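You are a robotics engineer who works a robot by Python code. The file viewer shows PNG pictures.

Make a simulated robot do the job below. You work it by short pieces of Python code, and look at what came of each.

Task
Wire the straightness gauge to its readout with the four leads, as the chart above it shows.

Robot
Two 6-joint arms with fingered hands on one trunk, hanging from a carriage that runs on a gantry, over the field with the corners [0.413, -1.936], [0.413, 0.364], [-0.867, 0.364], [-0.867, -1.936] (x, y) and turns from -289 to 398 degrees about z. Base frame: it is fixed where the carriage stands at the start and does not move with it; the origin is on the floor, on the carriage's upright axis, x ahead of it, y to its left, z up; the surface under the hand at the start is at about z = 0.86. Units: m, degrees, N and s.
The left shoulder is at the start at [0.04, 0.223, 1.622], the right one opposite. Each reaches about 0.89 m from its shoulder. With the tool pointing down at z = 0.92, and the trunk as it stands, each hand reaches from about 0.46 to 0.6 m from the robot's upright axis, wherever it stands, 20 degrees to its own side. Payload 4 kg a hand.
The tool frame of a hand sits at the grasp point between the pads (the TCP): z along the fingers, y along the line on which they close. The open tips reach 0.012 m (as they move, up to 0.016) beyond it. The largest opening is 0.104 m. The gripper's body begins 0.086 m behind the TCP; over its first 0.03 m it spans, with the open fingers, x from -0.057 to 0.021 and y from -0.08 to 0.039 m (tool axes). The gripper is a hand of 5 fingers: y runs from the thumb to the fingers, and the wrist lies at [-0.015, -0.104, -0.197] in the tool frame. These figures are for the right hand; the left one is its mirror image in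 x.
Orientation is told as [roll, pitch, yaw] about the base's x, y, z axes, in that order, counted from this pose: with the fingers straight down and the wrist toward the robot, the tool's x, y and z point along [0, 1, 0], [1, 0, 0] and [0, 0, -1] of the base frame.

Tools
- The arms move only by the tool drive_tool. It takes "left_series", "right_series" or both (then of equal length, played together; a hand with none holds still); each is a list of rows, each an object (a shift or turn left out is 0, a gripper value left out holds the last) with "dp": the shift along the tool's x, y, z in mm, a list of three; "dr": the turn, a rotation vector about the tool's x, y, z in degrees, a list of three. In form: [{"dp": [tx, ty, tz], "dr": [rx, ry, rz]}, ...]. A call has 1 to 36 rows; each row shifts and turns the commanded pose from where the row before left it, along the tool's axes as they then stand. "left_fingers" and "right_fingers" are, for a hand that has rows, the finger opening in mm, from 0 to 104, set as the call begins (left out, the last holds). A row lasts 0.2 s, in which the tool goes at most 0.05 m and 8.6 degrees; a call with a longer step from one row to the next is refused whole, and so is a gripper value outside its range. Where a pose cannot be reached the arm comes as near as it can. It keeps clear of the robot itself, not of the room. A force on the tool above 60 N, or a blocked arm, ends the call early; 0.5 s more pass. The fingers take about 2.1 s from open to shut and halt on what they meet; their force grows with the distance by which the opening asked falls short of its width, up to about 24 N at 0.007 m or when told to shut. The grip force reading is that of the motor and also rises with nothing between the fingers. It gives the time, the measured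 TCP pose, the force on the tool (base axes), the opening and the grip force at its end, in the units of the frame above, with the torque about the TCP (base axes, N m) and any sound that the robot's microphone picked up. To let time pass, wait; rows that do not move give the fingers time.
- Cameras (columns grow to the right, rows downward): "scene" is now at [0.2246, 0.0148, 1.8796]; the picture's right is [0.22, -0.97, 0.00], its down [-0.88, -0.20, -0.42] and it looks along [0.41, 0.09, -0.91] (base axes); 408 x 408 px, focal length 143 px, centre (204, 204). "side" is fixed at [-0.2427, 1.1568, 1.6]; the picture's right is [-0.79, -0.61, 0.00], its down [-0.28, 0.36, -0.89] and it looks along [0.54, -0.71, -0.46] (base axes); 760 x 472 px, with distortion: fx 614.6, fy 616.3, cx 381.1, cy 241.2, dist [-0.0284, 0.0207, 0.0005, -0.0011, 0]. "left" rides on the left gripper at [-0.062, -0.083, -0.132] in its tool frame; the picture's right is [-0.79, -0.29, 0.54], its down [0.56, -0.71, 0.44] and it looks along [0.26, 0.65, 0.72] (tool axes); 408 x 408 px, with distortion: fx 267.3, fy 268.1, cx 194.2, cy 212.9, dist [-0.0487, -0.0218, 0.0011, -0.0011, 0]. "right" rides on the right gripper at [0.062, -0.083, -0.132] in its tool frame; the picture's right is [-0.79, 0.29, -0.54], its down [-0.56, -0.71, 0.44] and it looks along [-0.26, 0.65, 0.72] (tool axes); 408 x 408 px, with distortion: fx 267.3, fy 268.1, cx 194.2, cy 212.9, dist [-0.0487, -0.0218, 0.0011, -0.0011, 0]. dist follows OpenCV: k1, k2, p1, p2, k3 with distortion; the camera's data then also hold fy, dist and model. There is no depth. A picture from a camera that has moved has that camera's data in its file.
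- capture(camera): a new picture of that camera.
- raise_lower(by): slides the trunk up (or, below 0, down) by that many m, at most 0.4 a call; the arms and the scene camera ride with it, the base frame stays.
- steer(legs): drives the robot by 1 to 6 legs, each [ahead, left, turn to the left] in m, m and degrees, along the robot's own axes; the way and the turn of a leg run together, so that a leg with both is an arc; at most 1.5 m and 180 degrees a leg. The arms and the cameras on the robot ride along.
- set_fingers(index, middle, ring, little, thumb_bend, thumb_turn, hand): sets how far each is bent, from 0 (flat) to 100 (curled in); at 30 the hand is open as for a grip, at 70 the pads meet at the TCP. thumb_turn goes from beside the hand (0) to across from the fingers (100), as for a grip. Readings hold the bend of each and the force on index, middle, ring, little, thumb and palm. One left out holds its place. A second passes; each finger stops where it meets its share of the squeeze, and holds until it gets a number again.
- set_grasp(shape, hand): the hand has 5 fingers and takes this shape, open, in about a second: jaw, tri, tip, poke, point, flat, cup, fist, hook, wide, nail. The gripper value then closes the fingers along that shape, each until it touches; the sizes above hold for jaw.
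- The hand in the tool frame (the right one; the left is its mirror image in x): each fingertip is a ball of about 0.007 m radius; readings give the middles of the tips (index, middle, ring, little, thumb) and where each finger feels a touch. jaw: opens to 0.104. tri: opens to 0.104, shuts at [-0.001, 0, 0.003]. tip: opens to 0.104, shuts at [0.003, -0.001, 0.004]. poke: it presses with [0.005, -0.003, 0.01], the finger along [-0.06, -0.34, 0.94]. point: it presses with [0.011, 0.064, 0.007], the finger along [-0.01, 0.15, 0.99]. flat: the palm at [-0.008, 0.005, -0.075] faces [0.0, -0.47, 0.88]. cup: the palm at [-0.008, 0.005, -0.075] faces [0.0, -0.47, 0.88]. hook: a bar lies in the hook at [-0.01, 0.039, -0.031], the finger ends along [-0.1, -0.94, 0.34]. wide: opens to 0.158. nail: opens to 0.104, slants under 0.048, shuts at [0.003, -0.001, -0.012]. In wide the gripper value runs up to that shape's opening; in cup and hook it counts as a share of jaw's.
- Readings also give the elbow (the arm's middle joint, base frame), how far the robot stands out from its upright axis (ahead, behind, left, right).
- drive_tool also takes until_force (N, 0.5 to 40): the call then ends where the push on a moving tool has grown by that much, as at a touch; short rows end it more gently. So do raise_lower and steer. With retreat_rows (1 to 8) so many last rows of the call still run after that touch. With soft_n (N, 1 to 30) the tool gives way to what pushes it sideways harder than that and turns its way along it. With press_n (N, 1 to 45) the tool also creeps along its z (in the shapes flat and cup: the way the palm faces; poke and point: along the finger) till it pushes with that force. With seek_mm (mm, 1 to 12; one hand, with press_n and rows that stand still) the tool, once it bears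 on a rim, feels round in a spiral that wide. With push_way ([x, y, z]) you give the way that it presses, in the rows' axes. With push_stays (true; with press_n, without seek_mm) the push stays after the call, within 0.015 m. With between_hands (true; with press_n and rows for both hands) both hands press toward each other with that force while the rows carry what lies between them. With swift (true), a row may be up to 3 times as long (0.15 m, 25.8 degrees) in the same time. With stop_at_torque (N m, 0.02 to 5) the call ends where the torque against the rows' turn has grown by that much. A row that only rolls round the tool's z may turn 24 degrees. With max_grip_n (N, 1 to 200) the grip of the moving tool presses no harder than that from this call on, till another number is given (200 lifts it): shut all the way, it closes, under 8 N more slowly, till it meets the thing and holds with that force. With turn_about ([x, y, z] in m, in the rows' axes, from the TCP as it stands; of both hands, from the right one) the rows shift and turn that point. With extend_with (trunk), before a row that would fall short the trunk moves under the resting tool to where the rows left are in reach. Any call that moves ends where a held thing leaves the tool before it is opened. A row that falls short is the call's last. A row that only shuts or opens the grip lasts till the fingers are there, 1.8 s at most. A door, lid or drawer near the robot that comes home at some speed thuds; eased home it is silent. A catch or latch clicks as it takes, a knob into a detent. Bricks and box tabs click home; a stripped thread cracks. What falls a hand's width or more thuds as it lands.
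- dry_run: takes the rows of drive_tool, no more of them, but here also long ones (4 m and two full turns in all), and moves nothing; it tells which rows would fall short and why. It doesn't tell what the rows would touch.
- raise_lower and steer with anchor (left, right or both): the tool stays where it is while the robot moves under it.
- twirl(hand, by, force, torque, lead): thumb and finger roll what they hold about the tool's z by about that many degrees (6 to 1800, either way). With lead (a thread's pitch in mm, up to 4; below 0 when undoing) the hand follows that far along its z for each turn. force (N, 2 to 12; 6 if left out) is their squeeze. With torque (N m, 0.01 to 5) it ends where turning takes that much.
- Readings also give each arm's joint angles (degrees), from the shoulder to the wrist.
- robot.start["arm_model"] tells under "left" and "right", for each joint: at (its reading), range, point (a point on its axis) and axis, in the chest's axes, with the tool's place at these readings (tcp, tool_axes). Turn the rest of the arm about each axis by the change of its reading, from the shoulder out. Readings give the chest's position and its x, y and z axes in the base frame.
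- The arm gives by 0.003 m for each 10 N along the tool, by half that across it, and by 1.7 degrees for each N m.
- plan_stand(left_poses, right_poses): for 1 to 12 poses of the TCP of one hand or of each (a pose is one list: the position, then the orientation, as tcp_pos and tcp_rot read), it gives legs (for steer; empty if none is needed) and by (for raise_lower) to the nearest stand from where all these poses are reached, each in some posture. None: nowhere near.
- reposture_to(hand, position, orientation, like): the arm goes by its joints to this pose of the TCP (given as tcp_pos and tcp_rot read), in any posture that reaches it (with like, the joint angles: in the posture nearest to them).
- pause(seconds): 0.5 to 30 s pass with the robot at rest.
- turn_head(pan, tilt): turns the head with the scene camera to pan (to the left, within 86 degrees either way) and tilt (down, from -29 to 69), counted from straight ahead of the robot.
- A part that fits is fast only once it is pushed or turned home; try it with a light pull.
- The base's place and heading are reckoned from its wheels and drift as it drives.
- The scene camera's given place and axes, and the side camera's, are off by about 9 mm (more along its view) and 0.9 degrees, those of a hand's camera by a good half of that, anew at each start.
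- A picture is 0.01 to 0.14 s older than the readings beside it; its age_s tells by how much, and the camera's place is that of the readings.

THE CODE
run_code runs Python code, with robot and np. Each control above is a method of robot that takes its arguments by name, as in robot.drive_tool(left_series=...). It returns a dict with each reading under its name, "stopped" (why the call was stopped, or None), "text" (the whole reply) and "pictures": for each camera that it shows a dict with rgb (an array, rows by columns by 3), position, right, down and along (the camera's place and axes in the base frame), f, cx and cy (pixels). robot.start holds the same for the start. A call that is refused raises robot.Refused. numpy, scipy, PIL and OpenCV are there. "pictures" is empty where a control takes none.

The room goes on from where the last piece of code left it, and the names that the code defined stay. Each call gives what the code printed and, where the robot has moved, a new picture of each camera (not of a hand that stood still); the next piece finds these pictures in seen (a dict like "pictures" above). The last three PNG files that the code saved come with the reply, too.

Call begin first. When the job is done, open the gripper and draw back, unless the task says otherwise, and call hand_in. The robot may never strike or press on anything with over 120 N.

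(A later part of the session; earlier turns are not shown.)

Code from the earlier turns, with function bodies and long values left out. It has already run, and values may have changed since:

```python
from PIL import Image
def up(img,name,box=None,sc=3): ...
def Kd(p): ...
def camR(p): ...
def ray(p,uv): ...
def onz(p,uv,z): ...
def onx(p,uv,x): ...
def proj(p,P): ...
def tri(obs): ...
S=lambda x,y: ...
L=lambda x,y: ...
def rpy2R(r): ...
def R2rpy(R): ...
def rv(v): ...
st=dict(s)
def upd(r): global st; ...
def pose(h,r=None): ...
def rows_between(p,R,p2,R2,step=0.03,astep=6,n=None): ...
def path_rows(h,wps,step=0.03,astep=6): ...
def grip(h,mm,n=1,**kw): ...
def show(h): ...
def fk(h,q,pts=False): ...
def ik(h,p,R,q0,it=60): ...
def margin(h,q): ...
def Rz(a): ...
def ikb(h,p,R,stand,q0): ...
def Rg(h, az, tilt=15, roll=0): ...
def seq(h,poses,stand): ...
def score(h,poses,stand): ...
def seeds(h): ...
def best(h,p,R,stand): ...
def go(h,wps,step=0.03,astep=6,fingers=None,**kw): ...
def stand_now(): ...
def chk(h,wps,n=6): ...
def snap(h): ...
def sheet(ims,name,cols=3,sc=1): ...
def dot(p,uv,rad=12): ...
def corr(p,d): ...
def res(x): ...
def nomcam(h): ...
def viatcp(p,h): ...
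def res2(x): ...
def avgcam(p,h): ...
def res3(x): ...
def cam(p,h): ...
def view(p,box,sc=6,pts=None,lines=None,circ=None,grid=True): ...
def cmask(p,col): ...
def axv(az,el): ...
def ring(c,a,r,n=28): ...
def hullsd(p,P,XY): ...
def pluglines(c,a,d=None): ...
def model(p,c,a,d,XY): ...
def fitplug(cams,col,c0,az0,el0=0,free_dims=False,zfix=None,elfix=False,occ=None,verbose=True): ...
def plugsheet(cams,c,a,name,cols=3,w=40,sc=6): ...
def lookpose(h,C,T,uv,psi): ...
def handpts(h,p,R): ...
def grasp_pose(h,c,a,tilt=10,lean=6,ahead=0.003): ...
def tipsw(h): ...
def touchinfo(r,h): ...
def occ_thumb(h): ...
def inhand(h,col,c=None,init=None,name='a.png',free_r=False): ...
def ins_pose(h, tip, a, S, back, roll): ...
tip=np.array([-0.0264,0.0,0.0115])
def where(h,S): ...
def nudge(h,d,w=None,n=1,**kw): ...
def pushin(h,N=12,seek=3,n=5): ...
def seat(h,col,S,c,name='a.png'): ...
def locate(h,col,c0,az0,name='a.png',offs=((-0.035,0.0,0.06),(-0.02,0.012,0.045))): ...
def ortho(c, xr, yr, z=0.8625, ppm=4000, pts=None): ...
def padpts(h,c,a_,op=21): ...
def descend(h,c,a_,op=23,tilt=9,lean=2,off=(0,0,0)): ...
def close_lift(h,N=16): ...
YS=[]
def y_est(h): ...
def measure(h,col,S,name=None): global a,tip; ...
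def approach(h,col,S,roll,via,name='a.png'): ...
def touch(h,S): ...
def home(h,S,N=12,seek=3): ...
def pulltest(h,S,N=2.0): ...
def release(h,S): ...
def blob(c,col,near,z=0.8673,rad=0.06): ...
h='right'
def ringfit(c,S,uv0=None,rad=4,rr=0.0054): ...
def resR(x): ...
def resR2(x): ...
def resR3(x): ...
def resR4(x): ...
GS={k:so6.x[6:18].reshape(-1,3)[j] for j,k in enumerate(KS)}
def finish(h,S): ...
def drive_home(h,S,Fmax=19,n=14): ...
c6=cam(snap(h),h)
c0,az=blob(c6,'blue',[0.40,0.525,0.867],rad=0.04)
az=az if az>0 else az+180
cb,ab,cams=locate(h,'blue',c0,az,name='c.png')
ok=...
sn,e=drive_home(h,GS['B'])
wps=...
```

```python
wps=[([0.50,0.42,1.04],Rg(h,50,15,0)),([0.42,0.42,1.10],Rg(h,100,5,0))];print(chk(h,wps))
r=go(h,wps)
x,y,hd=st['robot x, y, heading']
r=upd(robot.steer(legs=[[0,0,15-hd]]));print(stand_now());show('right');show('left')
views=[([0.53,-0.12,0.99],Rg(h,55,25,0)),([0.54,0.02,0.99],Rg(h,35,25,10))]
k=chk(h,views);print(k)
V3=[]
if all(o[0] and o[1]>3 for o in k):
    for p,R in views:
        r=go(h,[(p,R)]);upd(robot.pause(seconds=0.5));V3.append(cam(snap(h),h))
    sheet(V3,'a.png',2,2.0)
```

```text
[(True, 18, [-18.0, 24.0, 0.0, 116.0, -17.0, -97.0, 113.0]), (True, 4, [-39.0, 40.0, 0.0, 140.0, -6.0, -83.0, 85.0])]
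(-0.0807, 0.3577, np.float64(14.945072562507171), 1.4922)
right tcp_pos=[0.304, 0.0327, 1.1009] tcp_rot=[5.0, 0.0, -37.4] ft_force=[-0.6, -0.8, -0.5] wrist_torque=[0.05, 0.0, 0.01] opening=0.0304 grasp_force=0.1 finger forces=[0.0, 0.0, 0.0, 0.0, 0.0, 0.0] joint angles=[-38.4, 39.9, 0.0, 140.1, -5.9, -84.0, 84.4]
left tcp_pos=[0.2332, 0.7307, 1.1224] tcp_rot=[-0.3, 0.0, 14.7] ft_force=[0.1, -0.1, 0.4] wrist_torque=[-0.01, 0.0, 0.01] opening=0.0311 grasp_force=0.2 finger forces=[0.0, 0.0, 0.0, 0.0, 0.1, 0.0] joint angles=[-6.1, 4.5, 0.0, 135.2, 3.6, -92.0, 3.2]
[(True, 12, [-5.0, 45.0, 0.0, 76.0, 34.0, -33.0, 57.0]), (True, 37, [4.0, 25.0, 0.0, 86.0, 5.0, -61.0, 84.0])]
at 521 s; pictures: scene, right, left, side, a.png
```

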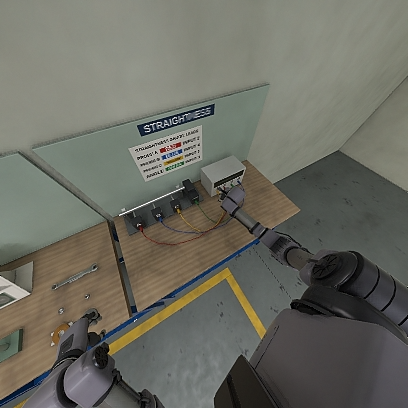

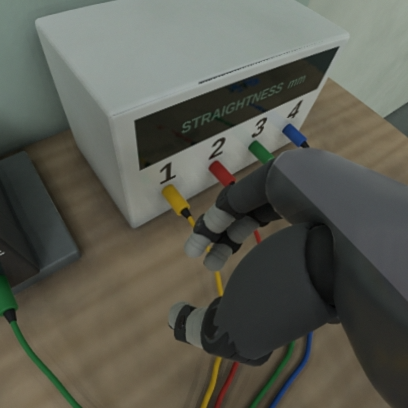

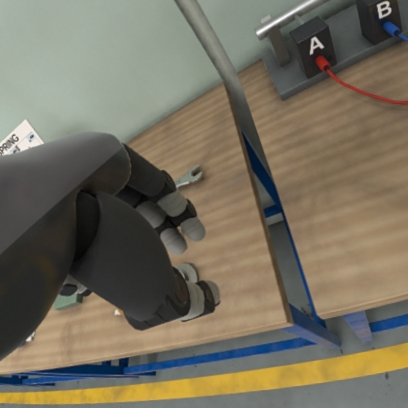

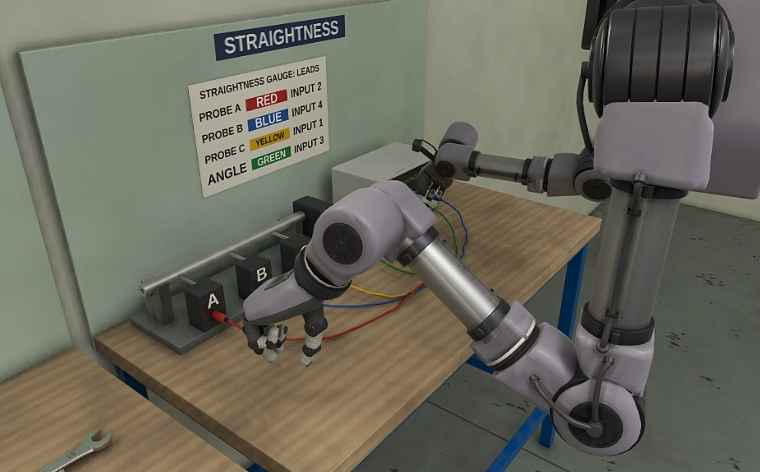

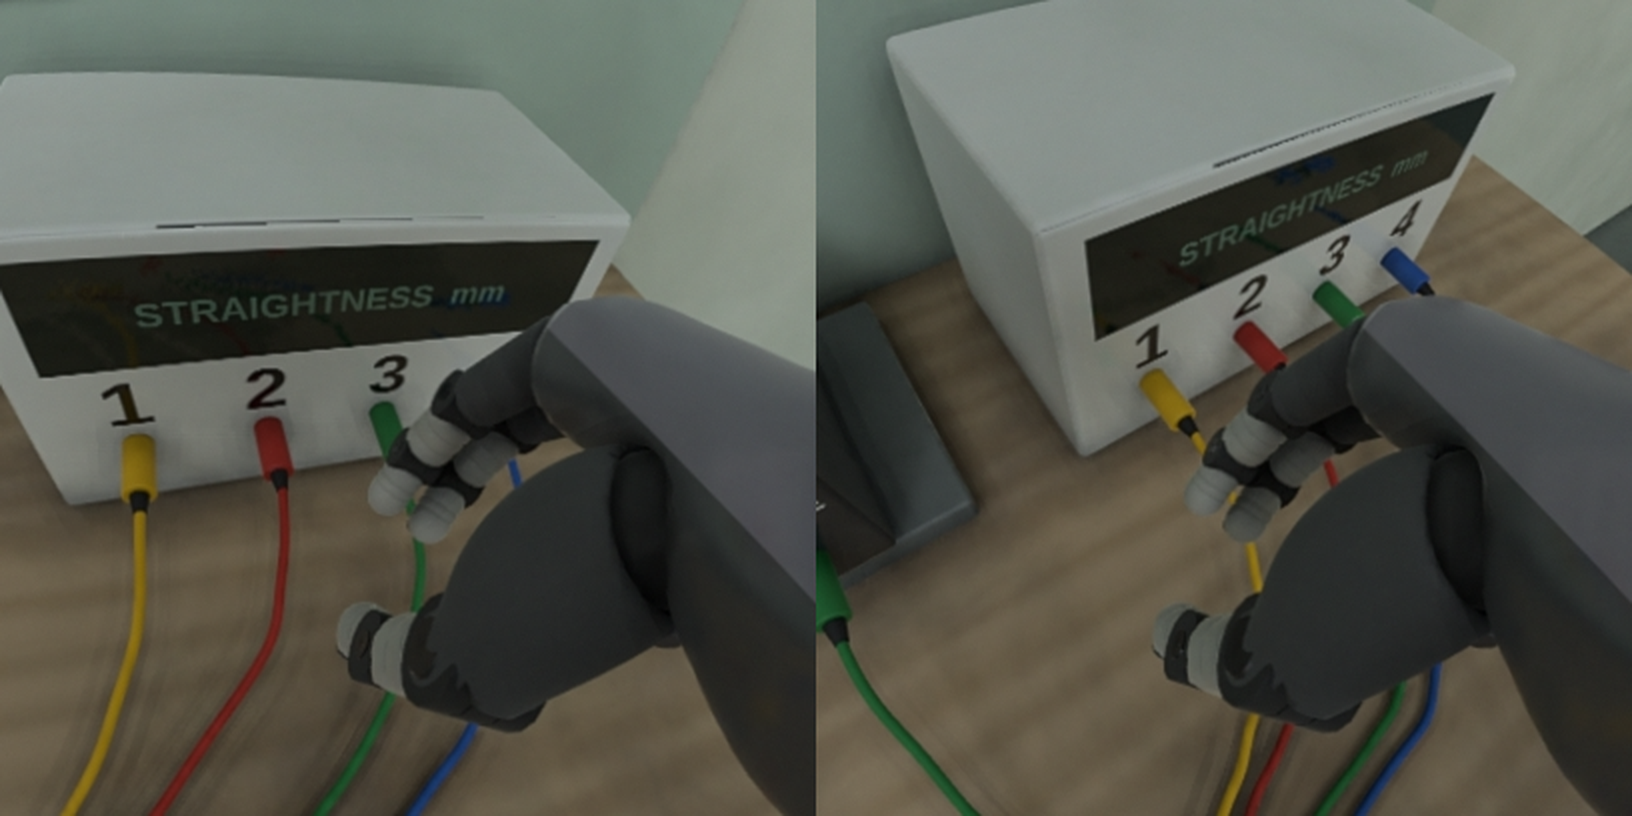

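```python
wps=[([0.38,0.05,1.10],Rg(h,100,0,0))];print(chk(h,wps))
r=go(h,wps)
r=upd(robot.raise_lower(by=0.1))
x,y,hd=st['robot x, y, heading']
r=upd(robot.steer(legs=[[0,0,-hd],[-0.17,-0.45,0]]))
for hh in ('left','right'):
    upd(robot.set_grasp(shape='jaw',hand=hh));grip(hh,104)
upd(robot.turn_head(pan=15,tilt=48))
r=upd(robot.pause(seconds=3));print(r.get('heard'));show('left');show('right')
sp=robot.capture(camera='side')['pictures']['side']
up(sp['rgb'],'a.png',(120,50,520,380),3.5)
```

```text
[(False, 16, [-45.0, 78.0, 0.0, 128.0, 11.0, -43.0, 73.0])]
SHORT [ 0.0038  0.0029 -0.004 ]
clock: 524.4
left_tcp_pos: [0.2329, 0.7311, 1.1224]
left_tcp_rot: [-0.4, 0.0, 14.7]
left_ft_force: [-0.6, 0.2, -0.7]
left_wrist_torque: [-0.04, 0.01, 0.02]
left_opening: 0.0311
left_grasp_force: 0.1
left_shape: tri
left_bend: [59.0, 59.0, 95.0, 96.0, 57.0, 100.0]
left_finger forces: [0.0, 0.0, 0.1, 0.0, 0.0, 0.1]
left_fingertips: [[-0.0066, 0.0214, 0.004], [0.0097, 0.0219, 0.0043], [0.026, -0.007,
None
left tcp_pos=[0.1516, 0.1745, 1.223] tcp_rot=[-0.4, -0.1, -0.8] ft_force=[1.0, -1.3, -0.1] wrist_torque=[0.02, -0.02, 0.02] opening=0.095 grasp_force=0.1 finger forces=[0.0, 0.1, 0.0, 0.1, 0.0, 0.0] joint angles=[-6.1, 4.6, 0.0, 135.3, 3.8, -92.0, 3.3]
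right tcp_pos=[0.1189, -0.5206, 1.1949] tcp_rot=[1.0, 0.1, -7.4] ft_force=[-0.1, 0.8, 0.2] wrist_torque=[-0.03, 0.03, -0.02] opening=0.104 grasp_force=0.0 finger forces=[0.0, 0.0, 0.0, 0.0, 0.0, 0.0] joint angles=[-43.4, 75.4, 0.0, 127.8, 12.4, -44.3, 71.9]
at 538 s; pictures: scene, right, left, side, a.png
```

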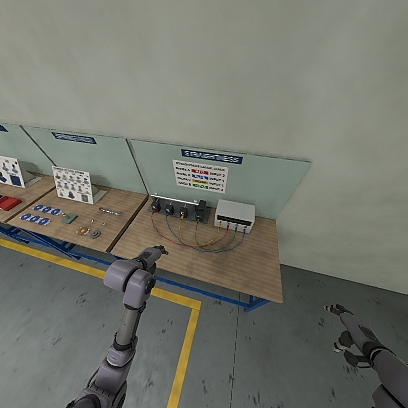

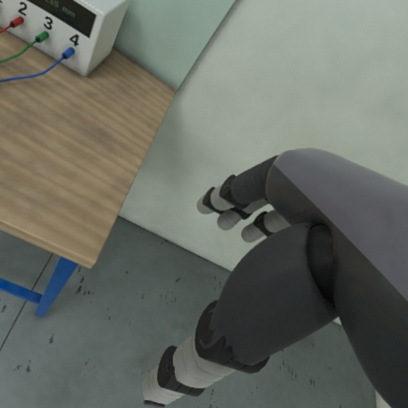

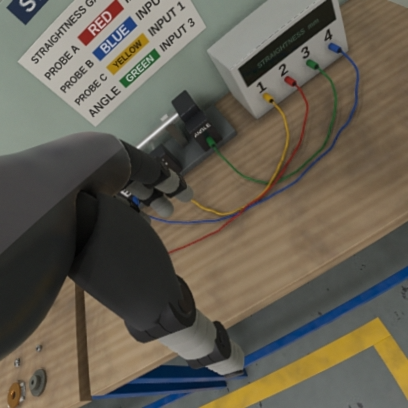

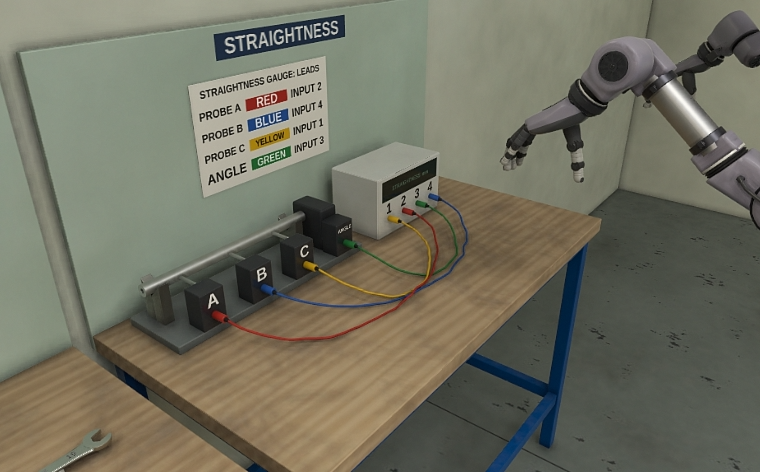

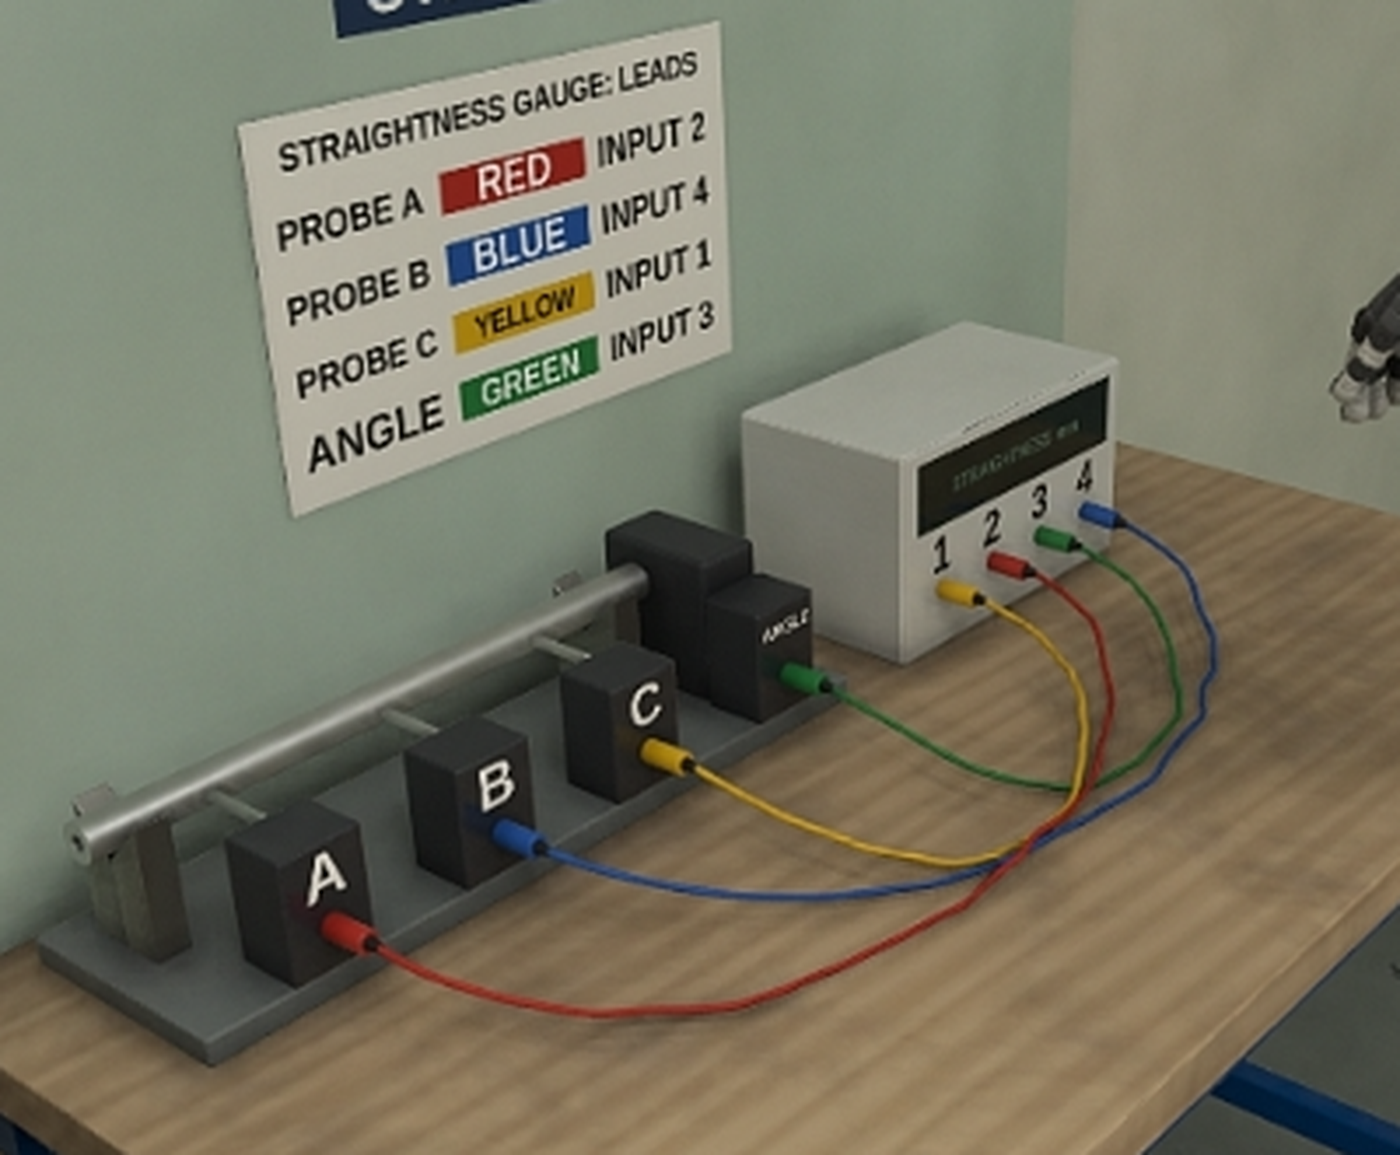

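Request:
hand_in()

```text
Handed in.
```

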